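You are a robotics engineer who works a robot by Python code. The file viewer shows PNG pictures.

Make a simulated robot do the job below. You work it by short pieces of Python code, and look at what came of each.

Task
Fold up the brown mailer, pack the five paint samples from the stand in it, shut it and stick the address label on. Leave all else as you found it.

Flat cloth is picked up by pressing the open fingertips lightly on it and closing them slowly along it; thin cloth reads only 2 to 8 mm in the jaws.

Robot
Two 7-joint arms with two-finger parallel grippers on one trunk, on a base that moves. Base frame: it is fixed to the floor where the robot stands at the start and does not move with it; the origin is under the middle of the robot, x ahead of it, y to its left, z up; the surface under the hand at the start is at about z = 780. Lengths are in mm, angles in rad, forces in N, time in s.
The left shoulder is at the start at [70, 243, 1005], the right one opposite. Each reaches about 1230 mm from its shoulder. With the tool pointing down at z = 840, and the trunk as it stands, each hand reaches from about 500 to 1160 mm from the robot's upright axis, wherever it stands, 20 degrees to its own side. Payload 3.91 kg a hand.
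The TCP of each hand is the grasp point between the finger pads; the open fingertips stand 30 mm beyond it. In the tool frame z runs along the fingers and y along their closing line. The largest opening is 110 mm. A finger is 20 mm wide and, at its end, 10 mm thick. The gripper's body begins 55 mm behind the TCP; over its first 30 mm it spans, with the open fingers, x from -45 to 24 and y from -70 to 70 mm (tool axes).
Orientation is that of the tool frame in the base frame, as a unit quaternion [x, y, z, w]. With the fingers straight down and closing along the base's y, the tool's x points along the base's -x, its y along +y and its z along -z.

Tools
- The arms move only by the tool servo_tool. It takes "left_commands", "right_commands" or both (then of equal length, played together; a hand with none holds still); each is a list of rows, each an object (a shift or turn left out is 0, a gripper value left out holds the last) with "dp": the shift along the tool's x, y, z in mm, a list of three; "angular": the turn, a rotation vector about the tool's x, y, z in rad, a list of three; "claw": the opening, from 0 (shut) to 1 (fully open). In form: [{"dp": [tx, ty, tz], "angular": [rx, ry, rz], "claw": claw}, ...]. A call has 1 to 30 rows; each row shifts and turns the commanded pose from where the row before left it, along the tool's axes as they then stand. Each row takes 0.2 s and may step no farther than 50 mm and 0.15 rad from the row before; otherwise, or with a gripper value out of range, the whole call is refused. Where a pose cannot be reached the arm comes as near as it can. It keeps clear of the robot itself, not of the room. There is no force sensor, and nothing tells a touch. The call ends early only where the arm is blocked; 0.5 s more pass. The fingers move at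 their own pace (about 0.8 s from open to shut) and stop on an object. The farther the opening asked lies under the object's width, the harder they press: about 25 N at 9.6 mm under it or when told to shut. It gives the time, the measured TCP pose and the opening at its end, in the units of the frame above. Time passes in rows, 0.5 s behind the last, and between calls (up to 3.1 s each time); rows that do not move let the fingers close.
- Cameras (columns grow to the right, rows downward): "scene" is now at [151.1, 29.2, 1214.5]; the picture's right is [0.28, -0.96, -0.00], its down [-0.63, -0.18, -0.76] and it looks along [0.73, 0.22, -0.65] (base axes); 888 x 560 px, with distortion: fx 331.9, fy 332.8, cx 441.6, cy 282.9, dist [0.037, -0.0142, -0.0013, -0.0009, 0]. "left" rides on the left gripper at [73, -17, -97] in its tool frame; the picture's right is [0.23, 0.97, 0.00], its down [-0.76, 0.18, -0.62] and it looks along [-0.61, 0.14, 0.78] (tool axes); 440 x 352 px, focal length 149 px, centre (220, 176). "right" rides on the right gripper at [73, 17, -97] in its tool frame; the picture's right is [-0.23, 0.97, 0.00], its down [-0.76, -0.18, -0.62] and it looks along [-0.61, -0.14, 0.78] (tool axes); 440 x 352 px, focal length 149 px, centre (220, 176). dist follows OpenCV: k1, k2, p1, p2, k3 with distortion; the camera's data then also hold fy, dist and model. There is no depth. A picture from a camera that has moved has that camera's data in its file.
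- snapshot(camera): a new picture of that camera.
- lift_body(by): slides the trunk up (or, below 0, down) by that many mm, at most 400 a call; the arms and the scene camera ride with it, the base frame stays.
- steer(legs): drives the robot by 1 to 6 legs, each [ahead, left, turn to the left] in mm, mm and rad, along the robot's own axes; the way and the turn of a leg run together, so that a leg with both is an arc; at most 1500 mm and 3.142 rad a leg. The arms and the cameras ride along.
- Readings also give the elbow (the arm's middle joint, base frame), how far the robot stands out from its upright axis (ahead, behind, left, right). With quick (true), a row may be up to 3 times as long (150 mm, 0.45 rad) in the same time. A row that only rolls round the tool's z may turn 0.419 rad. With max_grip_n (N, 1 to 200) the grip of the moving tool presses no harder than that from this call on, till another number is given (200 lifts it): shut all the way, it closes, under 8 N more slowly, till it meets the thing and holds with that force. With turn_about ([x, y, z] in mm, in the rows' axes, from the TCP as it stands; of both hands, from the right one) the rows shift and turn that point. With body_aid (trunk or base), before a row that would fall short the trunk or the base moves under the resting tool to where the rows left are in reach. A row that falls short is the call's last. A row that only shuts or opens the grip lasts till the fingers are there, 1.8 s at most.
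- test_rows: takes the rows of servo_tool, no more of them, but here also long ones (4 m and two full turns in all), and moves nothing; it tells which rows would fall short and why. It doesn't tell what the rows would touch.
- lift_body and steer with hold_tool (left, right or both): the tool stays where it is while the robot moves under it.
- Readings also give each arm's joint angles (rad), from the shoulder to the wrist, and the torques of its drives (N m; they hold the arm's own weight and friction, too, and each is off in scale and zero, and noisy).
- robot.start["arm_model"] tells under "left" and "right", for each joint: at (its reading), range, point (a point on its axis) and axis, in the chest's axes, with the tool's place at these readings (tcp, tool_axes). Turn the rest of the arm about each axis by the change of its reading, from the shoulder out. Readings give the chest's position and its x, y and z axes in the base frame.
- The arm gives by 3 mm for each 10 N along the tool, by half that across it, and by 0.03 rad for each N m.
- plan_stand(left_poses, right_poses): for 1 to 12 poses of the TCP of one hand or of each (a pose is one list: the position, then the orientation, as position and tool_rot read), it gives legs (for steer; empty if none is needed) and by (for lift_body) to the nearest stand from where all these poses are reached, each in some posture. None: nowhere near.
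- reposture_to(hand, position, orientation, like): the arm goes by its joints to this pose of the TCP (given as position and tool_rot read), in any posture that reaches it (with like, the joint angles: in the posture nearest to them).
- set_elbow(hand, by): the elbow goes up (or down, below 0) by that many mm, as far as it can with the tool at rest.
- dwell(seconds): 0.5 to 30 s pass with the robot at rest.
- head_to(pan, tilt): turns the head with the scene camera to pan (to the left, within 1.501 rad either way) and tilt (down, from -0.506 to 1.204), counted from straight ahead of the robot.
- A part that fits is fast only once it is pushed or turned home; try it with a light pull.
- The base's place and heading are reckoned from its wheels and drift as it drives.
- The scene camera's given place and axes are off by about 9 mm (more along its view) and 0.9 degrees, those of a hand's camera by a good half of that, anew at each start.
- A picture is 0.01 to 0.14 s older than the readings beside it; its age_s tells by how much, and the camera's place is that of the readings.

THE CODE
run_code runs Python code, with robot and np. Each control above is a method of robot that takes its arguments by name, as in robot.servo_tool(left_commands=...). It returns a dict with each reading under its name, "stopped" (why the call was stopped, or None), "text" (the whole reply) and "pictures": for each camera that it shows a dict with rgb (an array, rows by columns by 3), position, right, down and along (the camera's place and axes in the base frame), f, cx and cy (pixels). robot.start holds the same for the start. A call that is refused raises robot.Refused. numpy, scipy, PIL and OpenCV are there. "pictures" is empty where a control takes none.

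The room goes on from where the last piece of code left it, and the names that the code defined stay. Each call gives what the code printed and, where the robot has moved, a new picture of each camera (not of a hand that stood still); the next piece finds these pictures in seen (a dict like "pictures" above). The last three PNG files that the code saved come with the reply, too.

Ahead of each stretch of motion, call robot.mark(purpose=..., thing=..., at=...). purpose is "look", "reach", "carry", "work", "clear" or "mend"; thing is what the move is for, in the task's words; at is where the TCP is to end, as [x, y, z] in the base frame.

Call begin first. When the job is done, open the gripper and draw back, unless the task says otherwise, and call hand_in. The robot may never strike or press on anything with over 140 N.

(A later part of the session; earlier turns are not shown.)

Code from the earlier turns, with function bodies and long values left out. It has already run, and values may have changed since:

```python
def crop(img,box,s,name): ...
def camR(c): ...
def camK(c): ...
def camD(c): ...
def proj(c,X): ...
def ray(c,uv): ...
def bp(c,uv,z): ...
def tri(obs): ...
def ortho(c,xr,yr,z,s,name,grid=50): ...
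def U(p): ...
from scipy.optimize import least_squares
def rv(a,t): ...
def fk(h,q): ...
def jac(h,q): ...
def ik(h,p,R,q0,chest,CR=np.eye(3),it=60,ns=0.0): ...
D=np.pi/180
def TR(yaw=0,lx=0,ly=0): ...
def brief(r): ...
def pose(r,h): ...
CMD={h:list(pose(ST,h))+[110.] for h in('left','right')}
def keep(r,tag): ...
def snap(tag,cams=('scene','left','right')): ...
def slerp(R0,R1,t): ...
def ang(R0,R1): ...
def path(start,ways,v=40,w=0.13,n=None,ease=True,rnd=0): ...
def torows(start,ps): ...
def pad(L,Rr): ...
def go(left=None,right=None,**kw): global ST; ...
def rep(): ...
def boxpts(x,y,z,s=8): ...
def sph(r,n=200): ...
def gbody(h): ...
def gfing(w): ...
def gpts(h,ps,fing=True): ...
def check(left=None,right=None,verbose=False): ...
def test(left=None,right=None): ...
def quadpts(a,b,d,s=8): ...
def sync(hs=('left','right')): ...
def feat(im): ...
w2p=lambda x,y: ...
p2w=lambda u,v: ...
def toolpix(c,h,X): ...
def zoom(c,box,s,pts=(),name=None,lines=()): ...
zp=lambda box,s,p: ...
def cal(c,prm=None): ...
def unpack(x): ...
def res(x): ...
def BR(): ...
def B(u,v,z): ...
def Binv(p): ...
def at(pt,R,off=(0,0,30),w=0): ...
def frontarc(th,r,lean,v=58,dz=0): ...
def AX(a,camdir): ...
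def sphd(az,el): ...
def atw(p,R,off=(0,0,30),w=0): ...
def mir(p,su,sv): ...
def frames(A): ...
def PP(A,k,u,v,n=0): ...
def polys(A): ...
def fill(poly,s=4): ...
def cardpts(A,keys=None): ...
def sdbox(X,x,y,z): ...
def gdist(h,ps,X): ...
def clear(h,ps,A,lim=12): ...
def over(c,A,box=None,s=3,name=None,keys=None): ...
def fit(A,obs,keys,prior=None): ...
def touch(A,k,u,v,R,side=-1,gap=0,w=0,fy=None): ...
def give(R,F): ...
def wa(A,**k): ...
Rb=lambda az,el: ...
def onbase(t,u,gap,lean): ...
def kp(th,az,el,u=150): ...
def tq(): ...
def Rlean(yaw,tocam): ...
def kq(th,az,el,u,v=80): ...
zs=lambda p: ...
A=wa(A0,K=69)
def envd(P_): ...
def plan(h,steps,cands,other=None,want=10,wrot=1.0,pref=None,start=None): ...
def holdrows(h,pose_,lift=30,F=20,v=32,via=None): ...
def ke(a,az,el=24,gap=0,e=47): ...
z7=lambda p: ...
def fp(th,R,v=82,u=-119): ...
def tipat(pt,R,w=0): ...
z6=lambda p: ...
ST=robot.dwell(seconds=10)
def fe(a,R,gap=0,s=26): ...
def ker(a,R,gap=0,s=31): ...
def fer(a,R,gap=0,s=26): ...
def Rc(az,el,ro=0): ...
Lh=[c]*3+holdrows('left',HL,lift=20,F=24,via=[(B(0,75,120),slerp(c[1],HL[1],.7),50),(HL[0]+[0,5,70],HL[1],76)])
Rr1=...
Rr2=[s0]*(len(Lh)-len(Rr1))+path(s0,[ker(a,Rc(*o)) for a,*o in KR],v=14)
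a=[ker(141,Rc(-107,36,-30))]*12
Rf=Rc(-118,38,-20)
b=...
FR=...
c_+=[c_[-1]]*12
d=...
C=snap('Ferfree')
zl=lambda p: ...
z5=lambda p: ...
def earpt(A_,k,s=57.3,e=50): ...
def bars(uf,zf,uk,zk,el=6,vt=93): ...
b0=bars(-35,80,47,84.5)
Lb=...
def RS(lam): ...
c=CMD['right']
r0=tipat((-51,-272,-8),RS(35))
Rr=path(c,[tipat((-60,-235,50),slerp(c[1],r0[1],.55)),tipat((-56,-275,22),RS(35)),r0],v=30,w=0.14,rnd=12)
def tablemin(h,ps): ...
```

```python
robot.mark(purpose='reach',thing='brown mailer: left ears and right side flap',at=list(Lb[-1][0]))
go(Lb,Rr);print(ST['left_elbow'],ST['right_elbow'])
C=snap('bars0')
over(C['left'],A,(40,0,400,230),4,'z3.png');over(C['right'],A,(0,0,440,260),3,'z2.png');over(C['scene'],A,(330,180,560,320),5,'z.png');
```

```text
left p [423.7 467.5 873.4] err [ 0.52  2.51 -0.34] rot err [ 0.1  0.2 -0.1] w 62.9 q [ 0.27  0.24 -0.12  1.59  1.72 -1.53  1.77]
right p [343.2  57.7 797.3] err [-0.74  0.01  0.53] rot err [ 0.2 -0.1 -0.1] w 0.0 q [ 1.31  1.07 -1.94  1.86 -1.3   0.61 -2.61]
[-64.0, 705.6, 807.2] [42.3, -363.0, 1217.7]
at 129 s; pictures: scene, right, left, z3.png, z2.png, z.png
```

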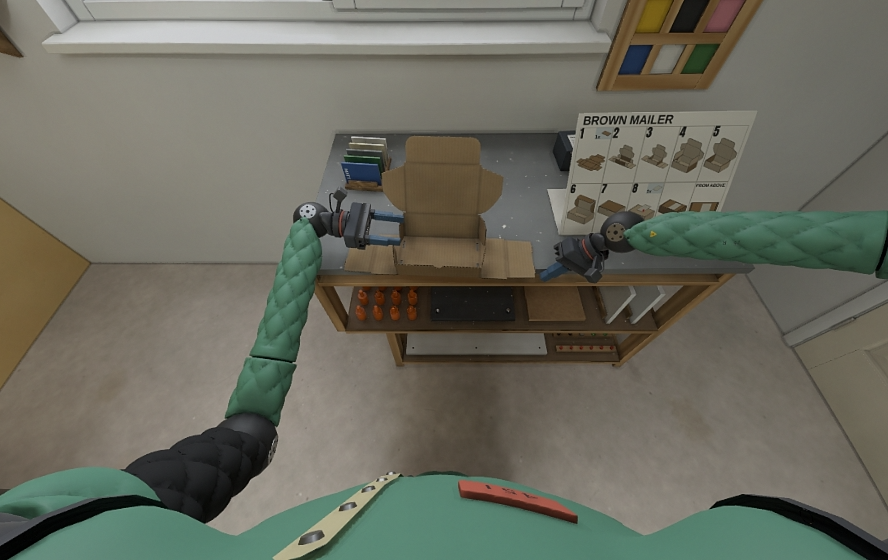

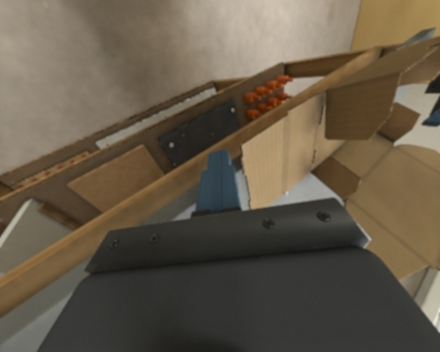

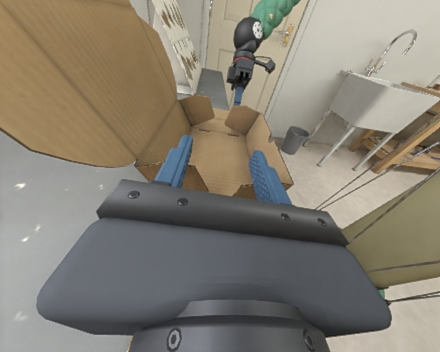

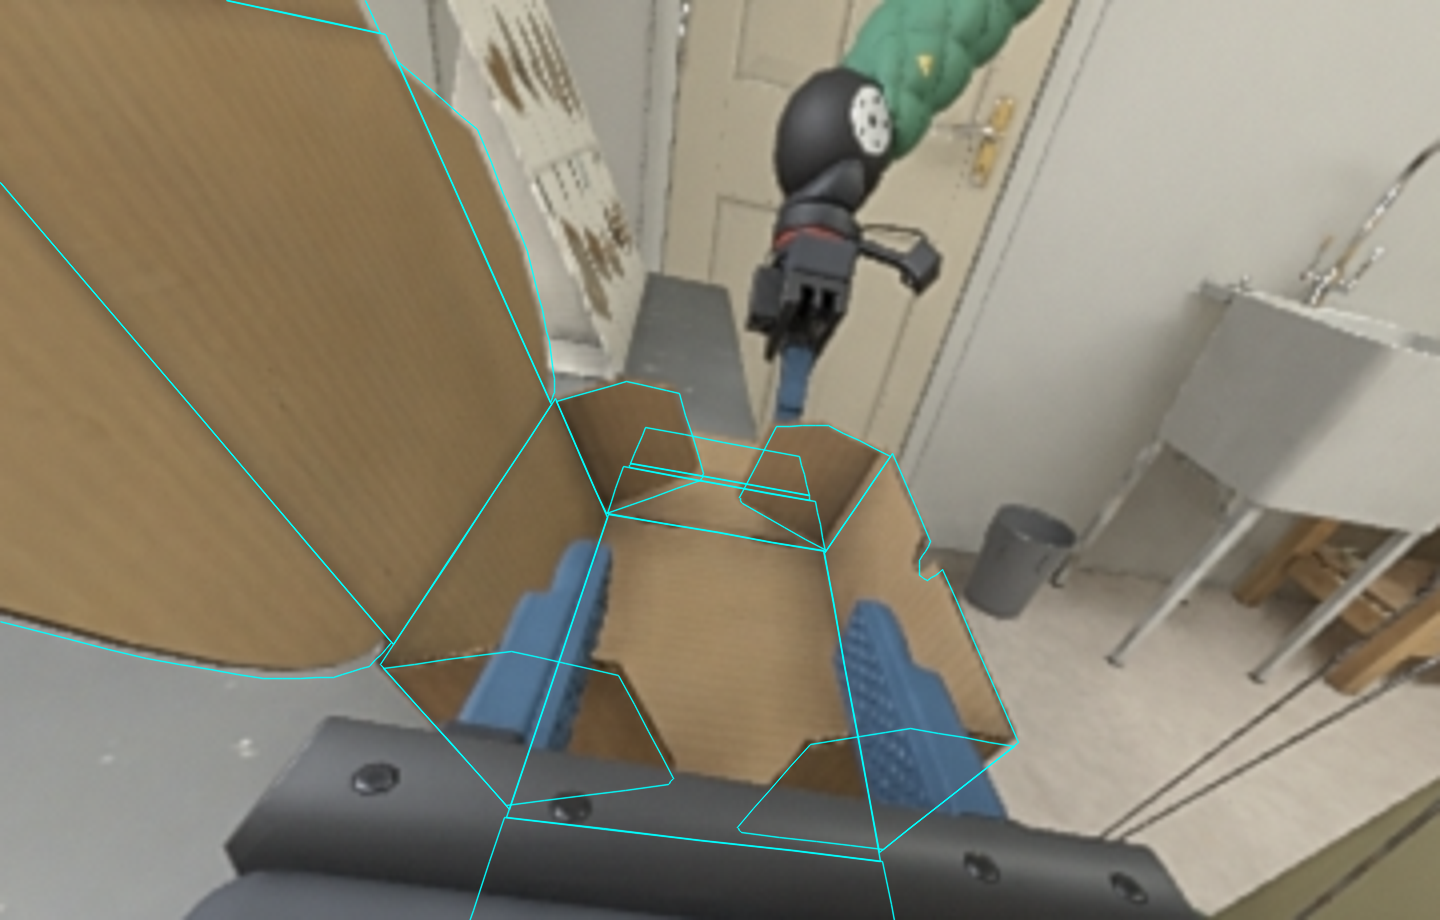

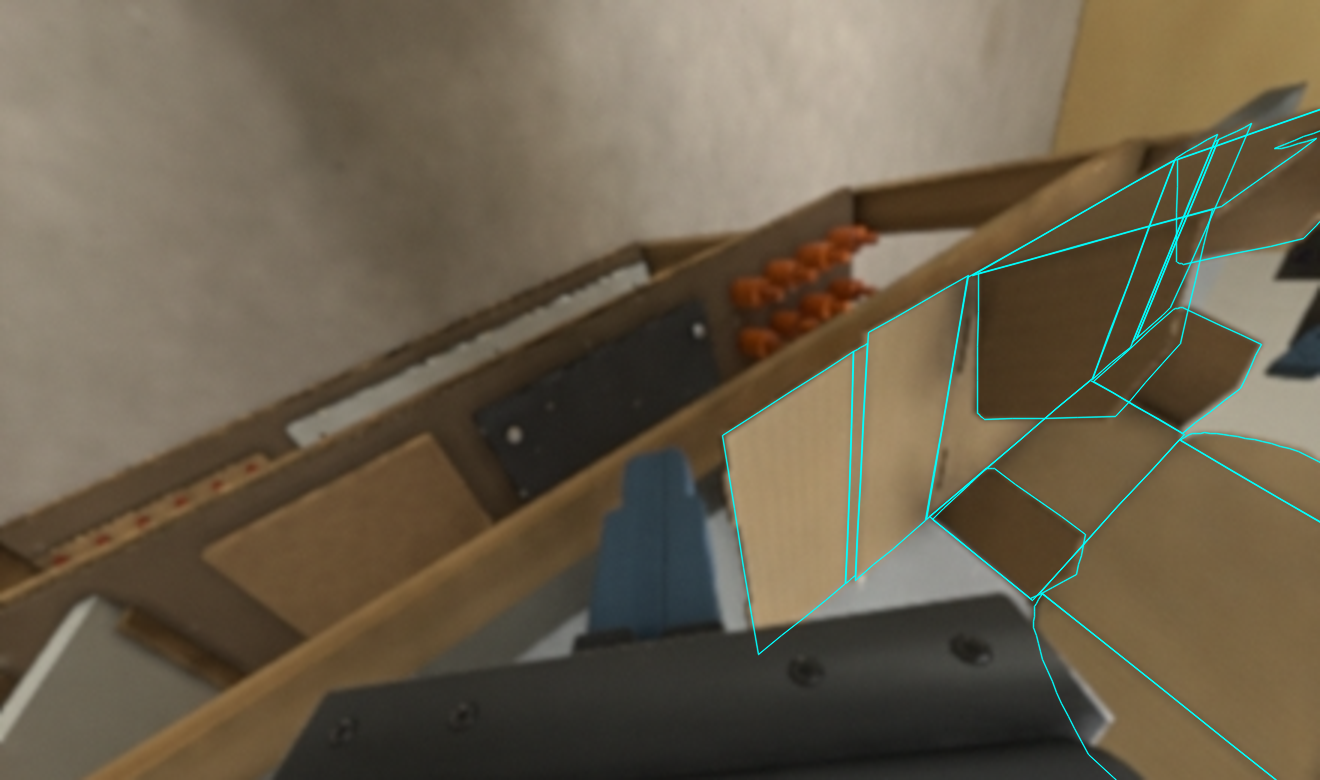

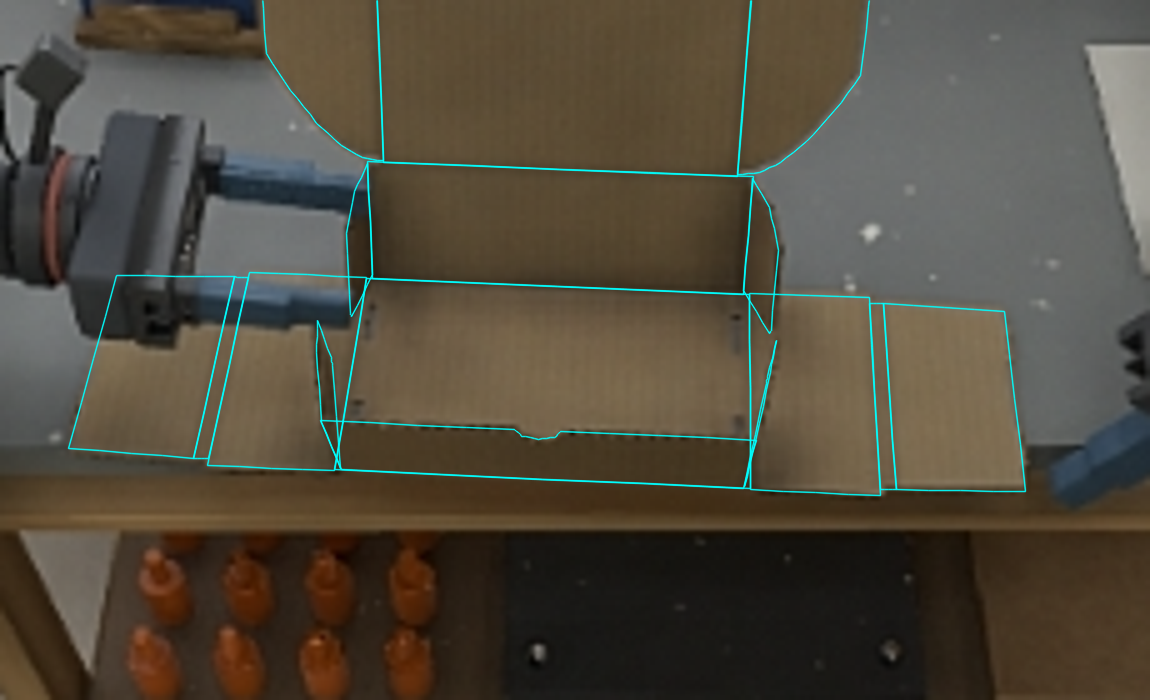

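```python
def barsA(F_,K_,dz=0,du=0):
    A_=wa(A,F=F_,K=K_);f=earpt(A_,'Fel');k=earpt(A_,'Kel');return bars(f[0]+du,f[2]+dz,k[0]-du,k[2]+dz,vt=88)
L=[barsA(74.5,64.5,6),barsA(74.5,64.5,2),barsA(74.5,64.5,0)]
for p in L: p[2]=CMD['left'][2]
L+=[barsA(f,k,0,d) for f,k,d in[(76.5,68,.3),(78.5,71.5,.5),(80.5,75,.8),(83,79,1),(85.5,83,1)]]
print([round(p[2],1) for p in L])
robot.mark(purpose='work',thing='brown mailer: press the left ears down, walls upright',at=list(L[-1][0]))
go(L)
C=snap('bars1');A.update(F=85.5,K=83)
over(C['left'],A,(40,0,400,230),4,'z3.png');over(C['scene'],A,(330,180,560,320),5,'z.png');
```

```text
[np.float64(63.1), np.float64(63.1), np.float64(63.1), np.float64(54.6), np.float64(47.5), np.float64(40.4), np.float64(32.5), np.float64(25.2)]
left p [416.7 462.  855.6] err [-1.33  1.7   1.55] rot err [-0.  -0.2  0. ] w 24.8 q [ 0.25  0.24 -0.12  1.57  1.72 -1.52  1.75]
right p [342.9  57.6 797.4] err [-1.04 -0.09  0.63] rot err [ 0.2 -0.1 -0.1] w 0.0 q [ 1.31  1.07 -1.94  1.86 -1.29  0.61 -2.61]
at 131 s; pictures: scene, left, z3.png, z.png
```

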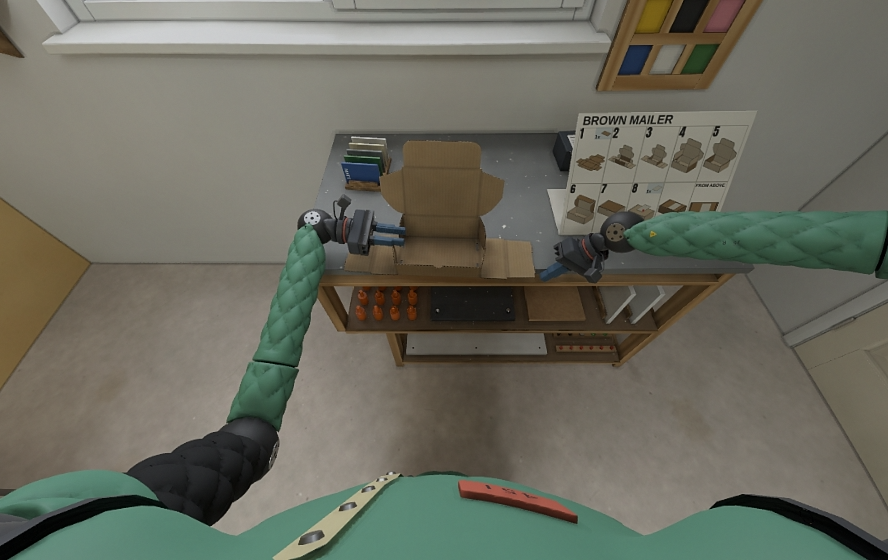

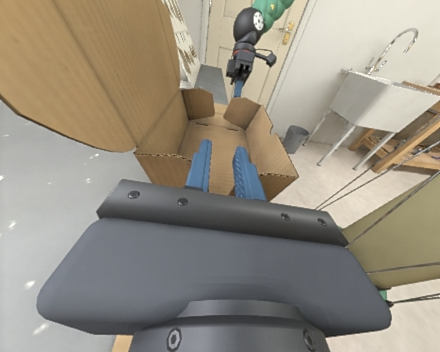

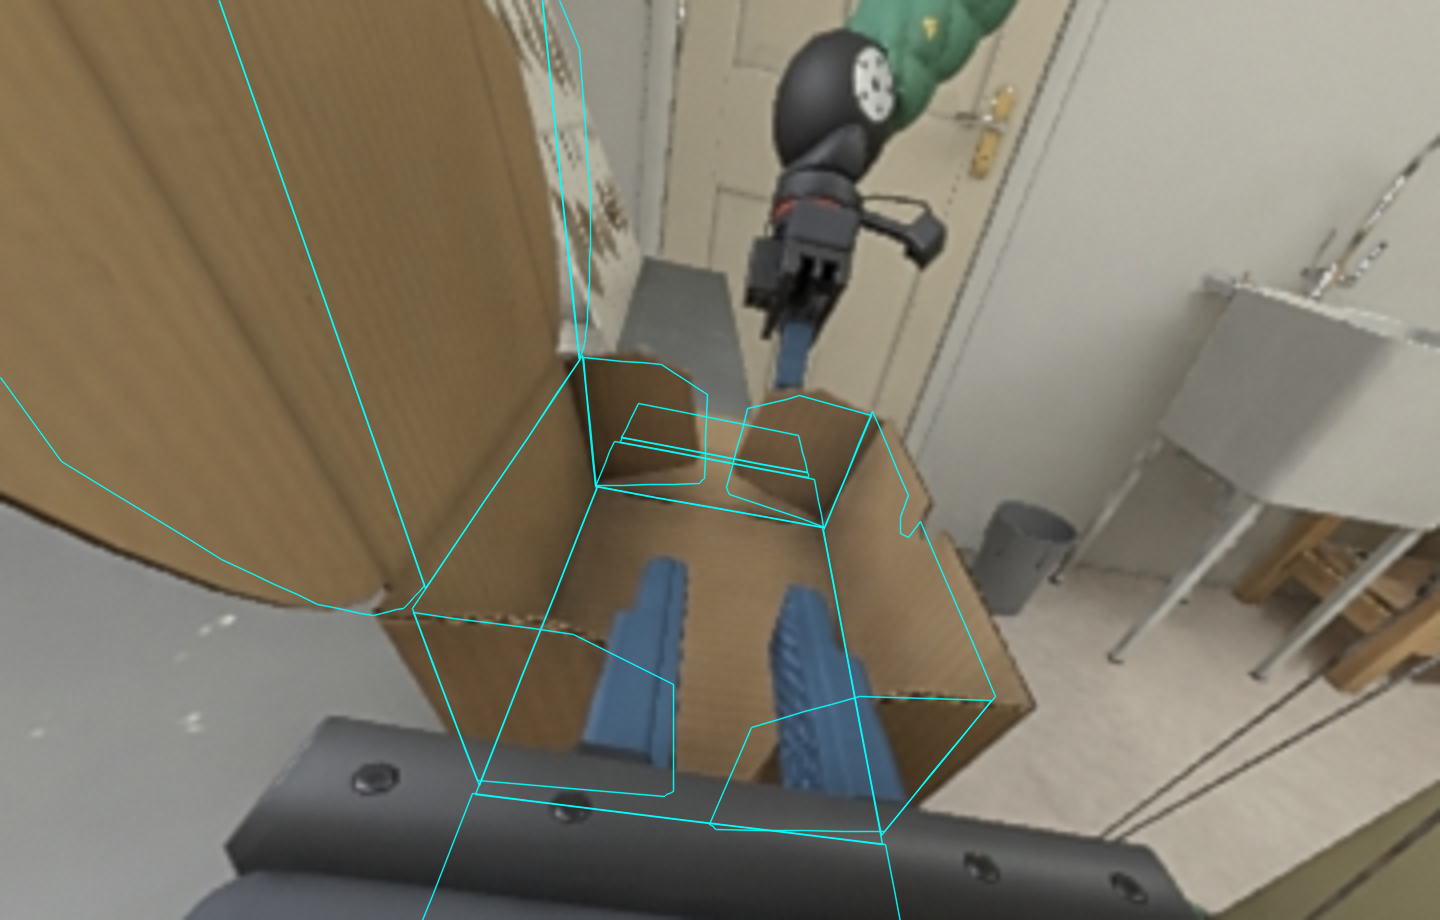

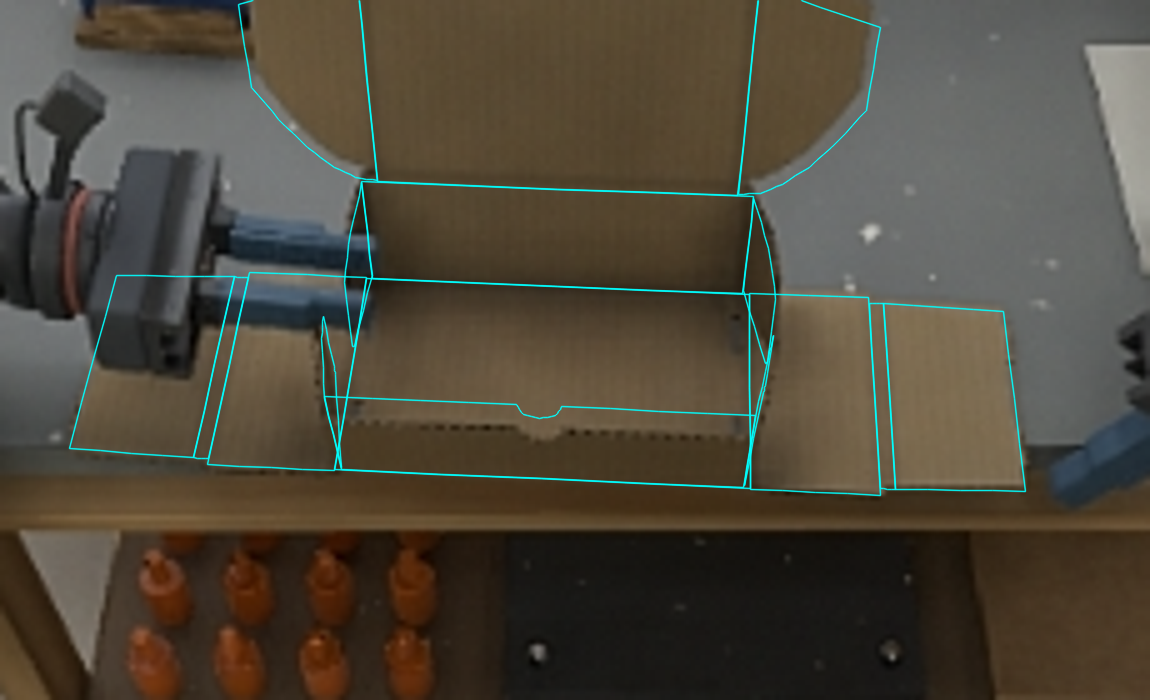

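```python
z4=lambda p:zp((40,0),4,p)
fit(A,[(C['left'],'F',-135.3,105,z4((1034,708))),(C['left'],'F',-135.3,-105,z4((886,422))),(C['left'],'K',134.7,105,z4((378,612))),(C['left'],'K',134.7,-105,z4((562,354))),(C['left'],'dl',191,156.5,z4((0,498))) ,(C['scene'],'F',-135.3,11,z5((518,425))),(C['scene'],'F',-135.3,-11,z5((563,427)))][:4]+[(C['scene'],'F',-135.3,11,z5((518,425))),(C['scene'],'F',-135.3,-11,z5((563,427)))],['F','K'])
pl=[*pose(ST,'left'),ST['left_width']]
print(clear('left',pl,A,10))
for y in(-1,1): print(Binv(pl[0]+pl[1]@[-10,y*(pl[2]/2+10),10]))
for k in('Fel','Kel'):
    for s,e in[(64.3,38),(57.3,50),(50.3,62)]: print(k,earpt(A,k,s,e))
over(C['left'],A,(120,100,320,230),7,'z3.png');zoom(C['left'],(120,100,320,230),7,name='z2.png');zoom(C['right'],(340,60,440,160),10,name='z.png');
```

```text
{'F': 75.7, 'K': 75.9} res [-0.5 -0.3  1.6 -0.6 -0.4 -1.   0.8  0.2 -0.7  0.2 -0.6  0.2]
{'f:Fel': -0.8, 'f:Kel': -0.4}
[ 21.99 109.64  65.5 ]
[-22.76 109.62  63.35]
Fel [-46.32 111.6   72.65]
Fel [-33.14 113.68  68.79]
Fel [-19.96 115.77  64.93]
Kel [ 45.5  106.33  72.71]
Kel [ 32.17 106.74  68.83]
Kel [ 18.83 107.16  64.96]
at 131 s; pictures: z3.png, z2.png, z.png
```

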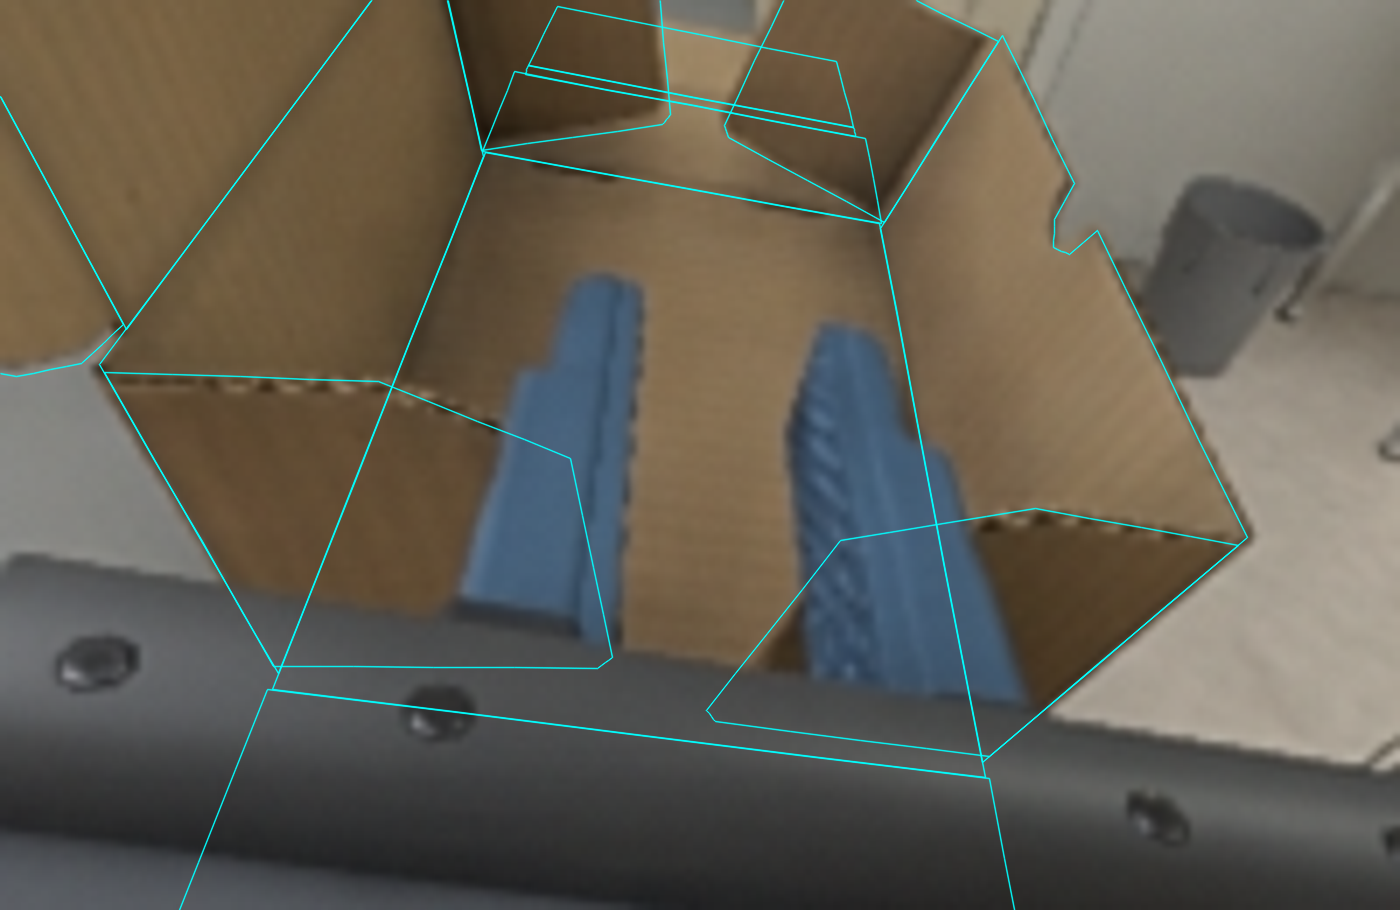

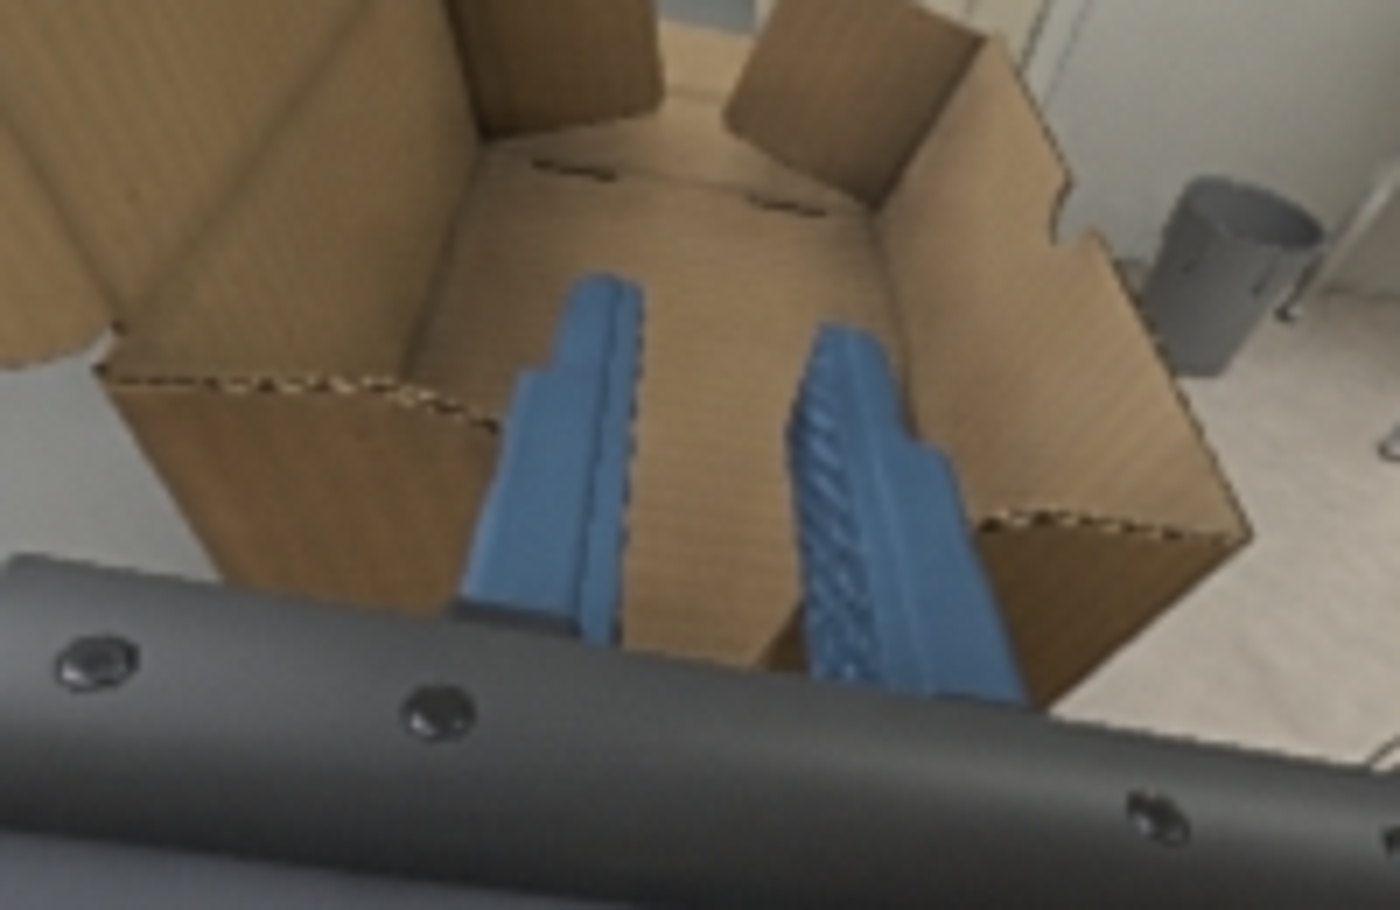

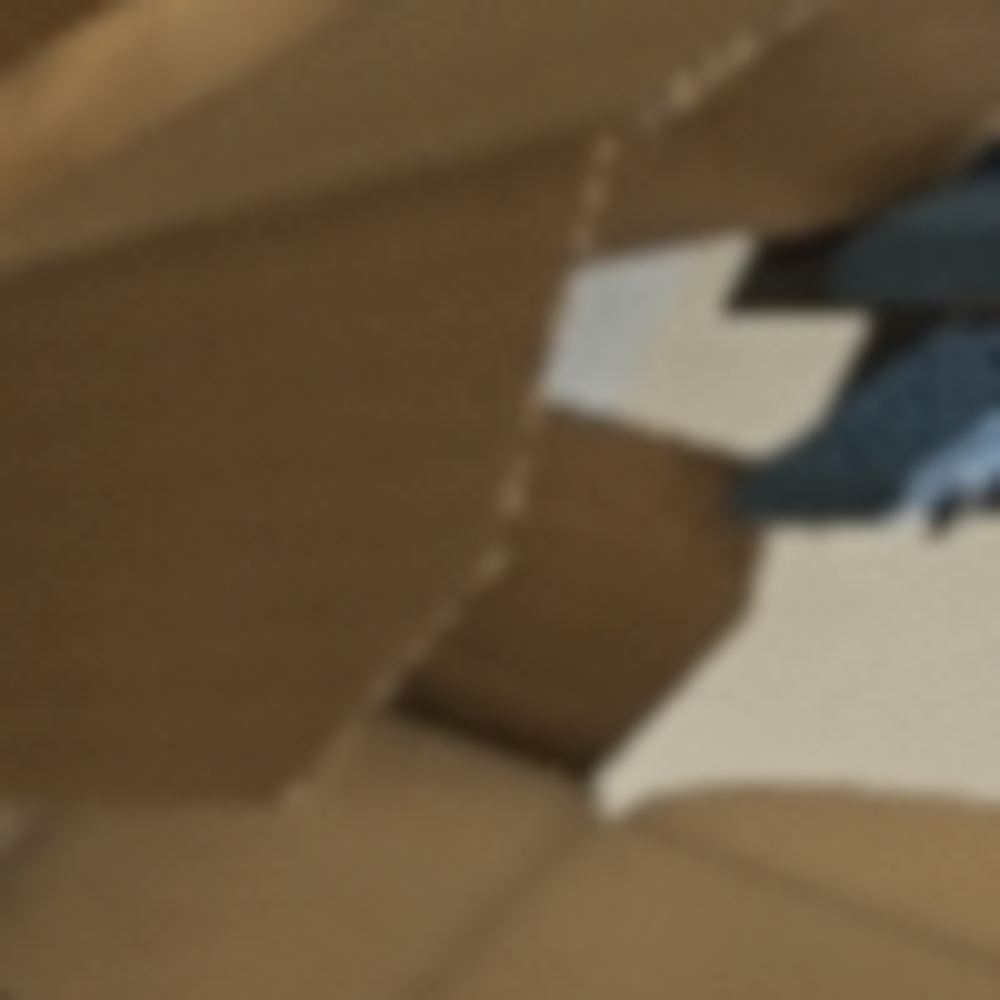

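```python
c=CMD['left'];L=[]
for i in range(1,8):
    dl=12.6*i/7;du=78*(np.cos((55-dl)*D)-np.cos(55*D));dz=78*(np.sin(55*D)-np.sin((55-dl)*D))
    L.append([c[0]+[0.8*min(1,i/3),0,-dz-0.25*i],c[1],max(0,c[2]-2*du) if i<7 else 0])
print([round(p[2],1) for p in L])
robot.mark(purpose='work',thing='brown mailer: press the left ears down, walls upright',at=list(L[-1][0]))
go(L)
C=snap('bars2');A.update(F=88,K=88)
over(C['left'],A,(40,0,400,230),4,'z3.png');over(C['scene'],A,(330,180,560,320),5,'z.png');
```

```text
[np.float64(21.3), np.float64(17.4), np.float64(13.6), np.float64(9.9), np.float64(6.3), np.float64(2.9), 0]
left p [418.7 461.6 841.7] err [-0.13  1.3   0.7 ] rot err [-0.2  0.2 -0.1] w 0.1 q [ 0.25  0.23 -0.13  1.54  1.72 -1.53  1.72]
right p [343.2  57.7 797.2] err [-0.74  0.01  0.43] rot err [ 0.2  0.1 -0.1] w 0.0 q [ 1.31  1.07 -1.94  1.86 -1.3   0.61 -2.61]
at 132 s; pictures: scene, left, z3.png, z.png
```

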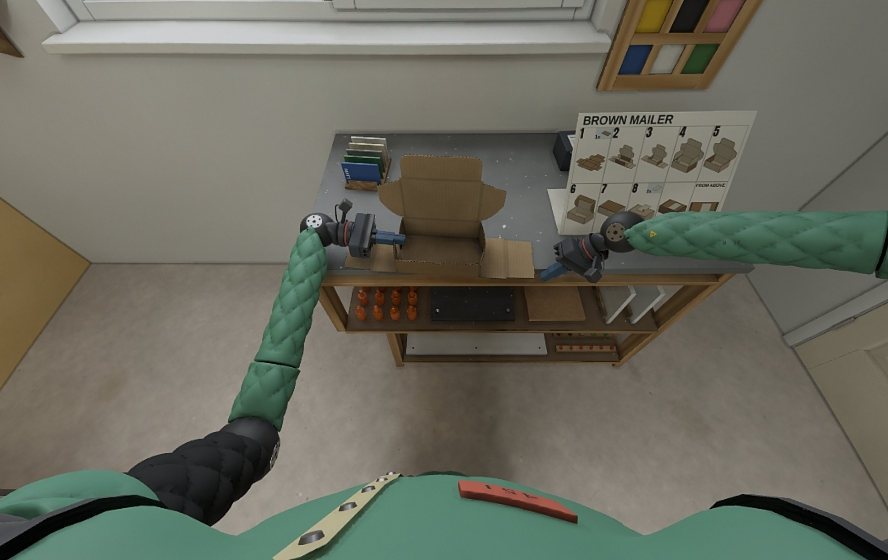

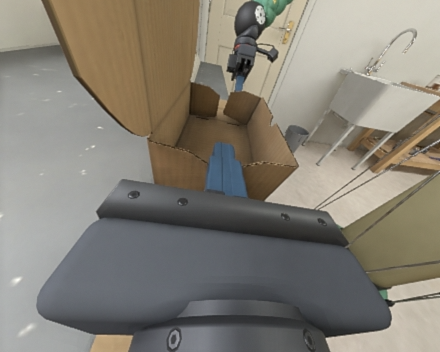

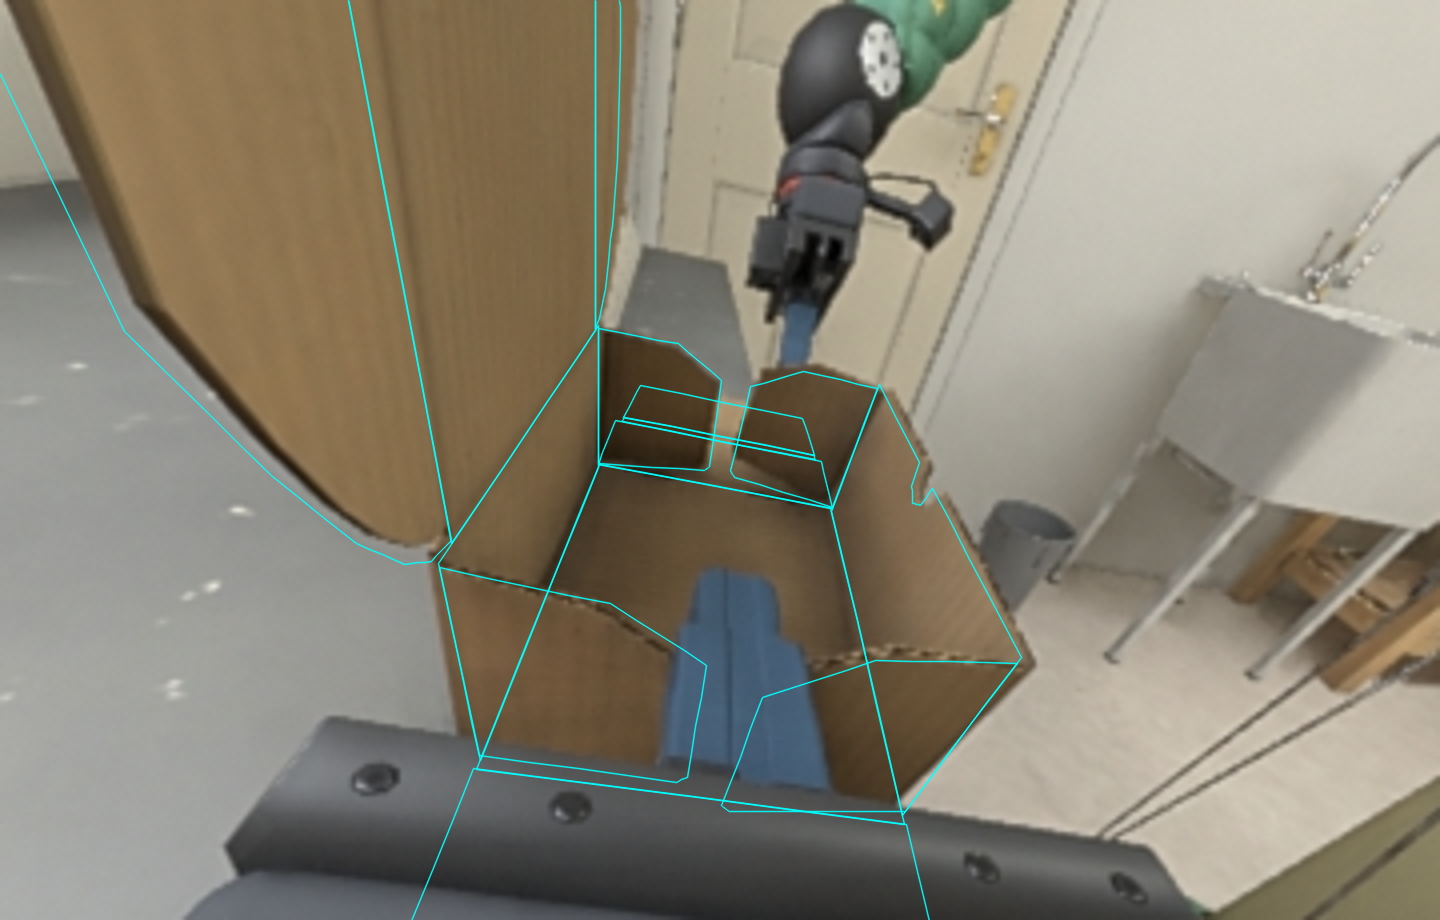

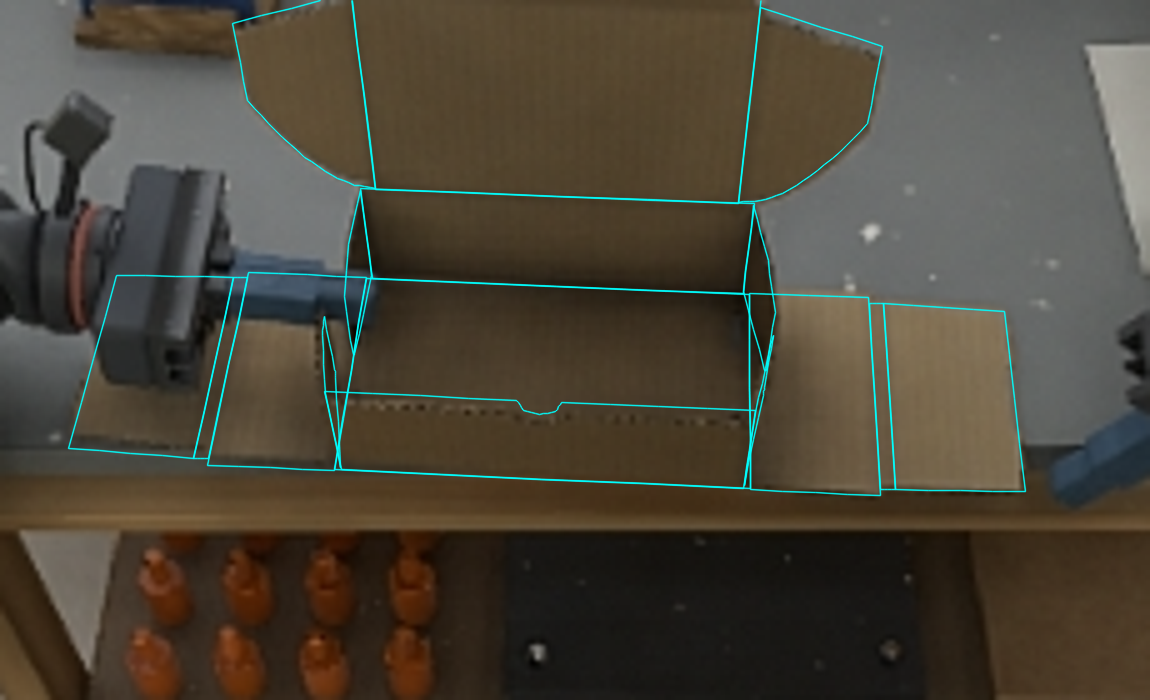

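```python
c=CMD['left'];Rn=rv(BR()@[0,-1,0],6*D)@c[1];piv=c[0]+c[1]@[-10,0,8]
def turn(c,Rn,piv,d): return [piv+np.array(d)+Rn@c[1].T@(c[0]-piv),Rn,c[2]]
L=path(c,[turn(c,Rn,piv,(1.8,0,-3.5))],n=4,ease=False)
go(L)
C=snap('bars3')
over(C['left'],A,(40,0,400,230),4,'z3.png');over(C['scene'],A,(330,180,560,320),5,'z.png');
def side(A,n,th,ph): return wa(A,**{'o'+n:th,'s'+n:ph/2,'i'+n:ph/2})
def rollI(n,th,ph,d,lam,w,u0,gap=0):
    "only the inner finger touches, d from the second roll crease"
    s=1 if n=='l' else -1;return touch(side(A,n,th,ph),'i'+n,u0,s*(183.5+d),TR(0,0,s*lam),gap=gap,w=w,fy=-s)
def roll2(n,th,ph,d,so,u0,go_=0):
    "inner finger on the inner panel, outer finger on the outer wall at height so"
    s=1 if n=='l' else -1;A_=side(A,n,th,ph)
    def f(x):
        R=TR(0,0,s*x[0]);a=touch(A_,'i'+n,u0,s*(183.5+d),R,w=x[1],fy=-s);b=touch(A_,'o'+n,u0,s*(108.5+so),R,w=x[1],fy=s,gap=go_);return (a[0]-b[0])
    r=least_squares(f,[20,45]);return rollI(n,th,ph,d,r.x[0],r.x[1],u0)
def lamof(p): a=-(BR().T@p[1])[:,2];return round(float(np.degrees(np.arctan2(abs(a[1]),a[2])))*(1 if a[1]*Binv(p[0])[1]>0 else -1),1)
A.update(F=87,K=89.5,Fer=90,Ker=90)
for k in[(90.5,40,42,50),(90.5,55,38,52),(90.5,75,35,52),(90.5,95,34,50),(90.5,115,35,44),(90.5,135,38,34),(90.5,155,42,24),(90.5,170,45,20),(90.5,180,46,20)]:
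    p=roll2('r',*k,-22);print(k,lamof(p),round(p[2],1),Binv(p[0]+p[1][:,2]*30),clear('right',p,side(A,'r',*k[:2]),8))
```

```text
left p [419.5 462.4 839.1] err [-0.01  2.04  1.71] rot err [0.2 0.  0.1] w 0.1 q [ 0.25  0.23 -0.12  1.55  1.71 -1.52  1.62]
right p [343.   57.6 797.3] err [-0.94 -0.09  0.53] rot err [ 0.2 -0.1 -0.1] w 0.0 q [ 1.31  1.07 -1.94  1.86 -1.29  0.61 -2.61]
(90.5, 40, 42, 50) 61.0 57.2 [-21.1  -95.63  80.08] {'f:Fer': 4.0, 'f:or': 1.4, 'f:ir': 1.2}
(90.5, 55, 38, 52) 50.1 50.5 [-20.94 -93.3   75.95] {'f:Fer': 4.0, 'f:or': 1.1, 'f:ir': 1.1}
(90.5, 75, 35, 52) 37.1 45.3 [-20.79 -91.42  69.54] {'f:Fer': 3.9, 'f:or': 1.0, 'f:ir': 1.2}
(90.5, 95, 34, 50) 26.1 42.0 [-20.72 -90.65  62.37] {'f:Fer': 4.4, 'f:or': 1.4, 'f:sr': 7.5, 'f:ir': 1.1}
(90.5, 115, 35, 44) 19.2 39.9 [-20.71 -90.7   53.2 ] {'f:Fer': 4.0, 'f:or': 1.4, 'f:ir': 1.3}
(90.5, 135, 38, 34) 16.0 36.7 [-20.77 -91.99  41.44] {'f:Fer': 4.3, 'f:or': 1.0, 'f:ir': 1.4}
(90.5, 155, 42, 24) 13.5 28.9 [-20.97 -95.69  29.57] {'f:Fer': 4.2, 'f:or': 1.4, 'f:ir': 1.5}
(90.5, 170, 45, 20) 8.6 19.0 [ -21.23 -100.39   23.24] {'f:Fer': 4.4, 'f:or': 1.3, 'f:sr': 1.7, 'f:ir': 1.0}
(90.5, 180, 46, 20) 2.4 11.1 [ -21.44 -104.29   21.56] {'f:Fer': 3.8, 'f:or': 1.1, 'f:sr': -1.1, 'f:ir': -1.1}
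at 133 s; pictures: scene, left, z3.png, z.png
```

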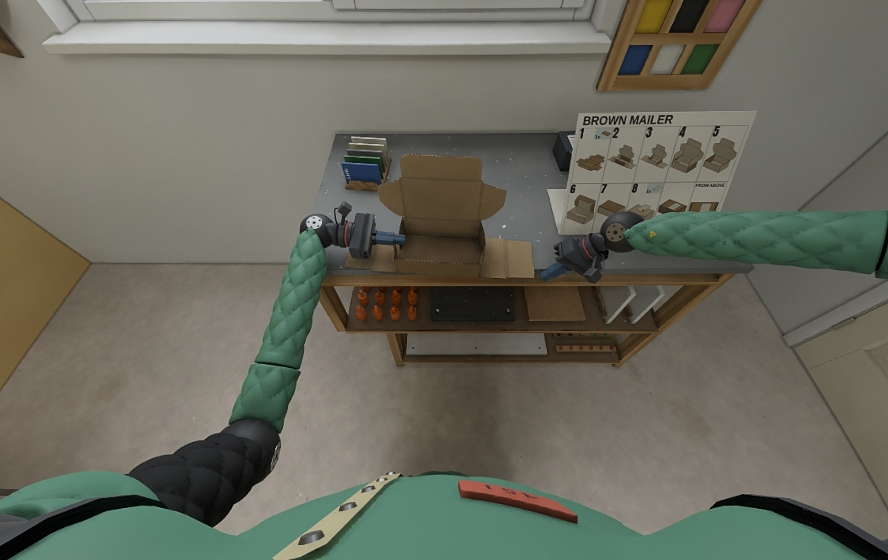

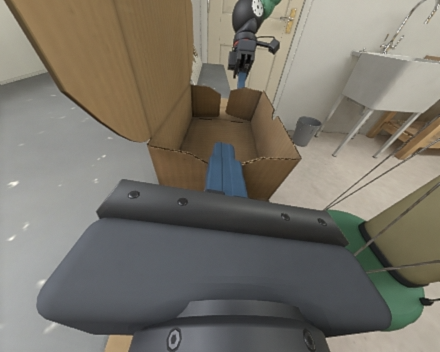

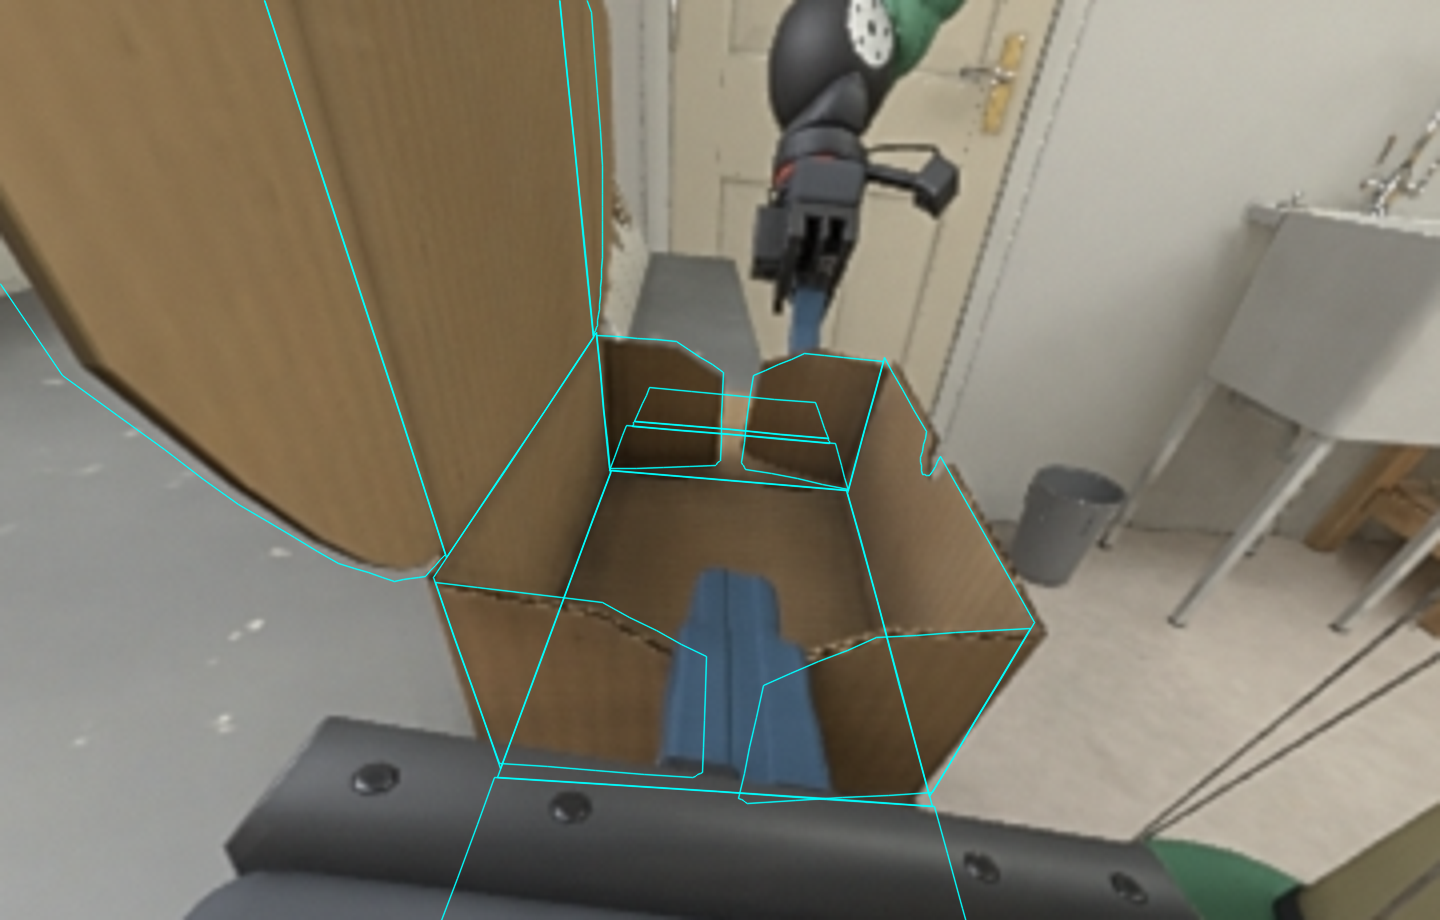

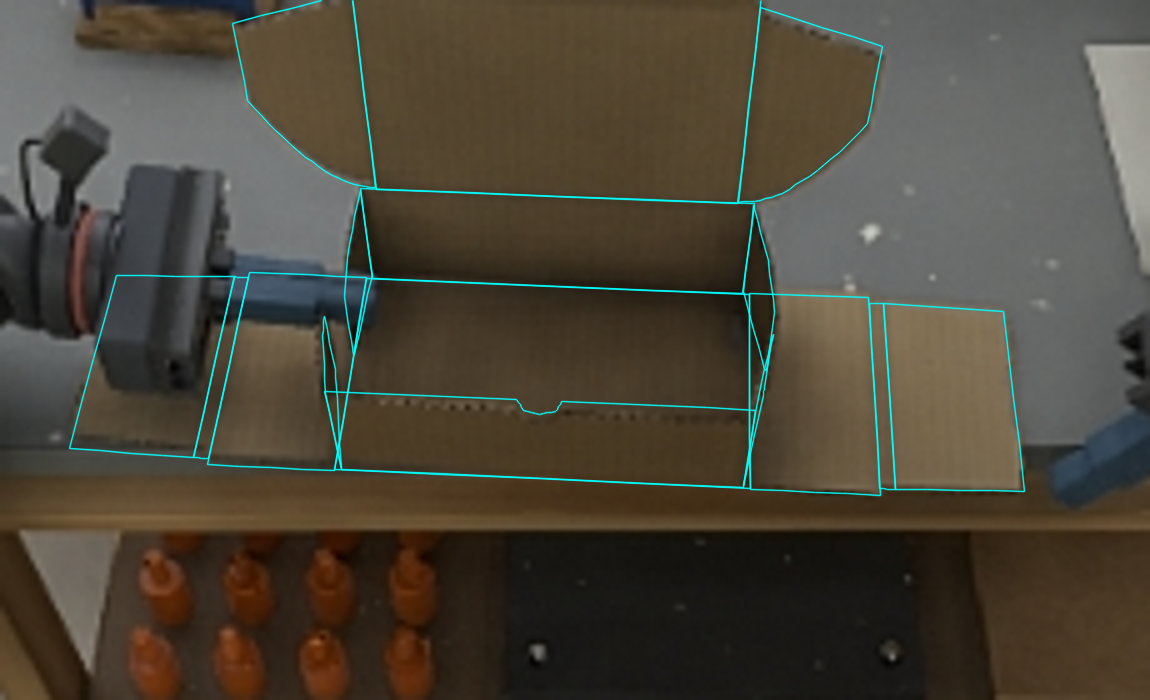

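```python
A.update(F=86,K=88,Fer=80,Ker=79)
def arc(n,r,a,u0,lam,w=0):
    s=1 if n=='l' else -1;R=TR(0,0,s*lam);return at((u0,s*(108.5+r*np.cos(a*D)),r*np.sin(a*D)),R,(0,-s*w/2,30),w)
ws=[tipat((-51,-255,-13),RS(35)),arc('r',131,-6,-51,35),arc('r',129,2,-51,36),arc('r',127,12,-48,38),arc('r',125,24,-38,41),arc('r',123,36,-28,45),rollI('r',45,18,46,48,0,-24)]
Rr=path(CMD['right'],ws,v=16)
print(tablemin('right',Rr));check(None,Rr);test(None,Rr)
robot.mark(purpose='work',thing='brown mailer: raise the right side wall',at=list(Rr[-1][0]))
go(None,Rr)
C=snap('or45');A=side(A,'r',45,18)
over(C['left'],A,(120,30,340,200),6,'z3.png');over(C['scene'],A,(330,180,560,320),5,'z.png');over(C['right'],A,(100,0,440,230),4,'z2.png');
```

```text
6.0
12 rows {'right ikerr': (-0.0, 11), 'right margin': (0.36, 11), 'right zmin': (760.89, 2), 'right body zmin': (796.1, 2), 'right sheet': (95.11, 2), 'right stand': (445.78, 11), 'right disp': (317.93, 11), 'right wall': (472.3, 11), 'hands': (270.8, 11)}
{'left': array([ 0.28,  0.37, -0.3 ,  1.52,  1.87, -1.37,  1.57]), 'right': array([ 0.91,  1.01, -1.29,  1.86, -1.25,  0.86, -2.65])}
every row is in reach
left p [420.9 461.7 841.4] err [1.39 1.34 4.01] rot err [-0.1 -0.2  0.3] w 0.1 q [ 0.25  0.23 -0.12  1.55  1.71 -1.51  1.61]
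right p [375.8 134.  890.5] err [-0.82  0.61  0.22] rot err [-0.1  0.  -0.1] w 0.0 q [ 1.29  1.03 -1.77  1.88 -1.03  0.65 -2.76]
at 136 s; pictures: scene, right, z3.png, z.png, z2.png
```

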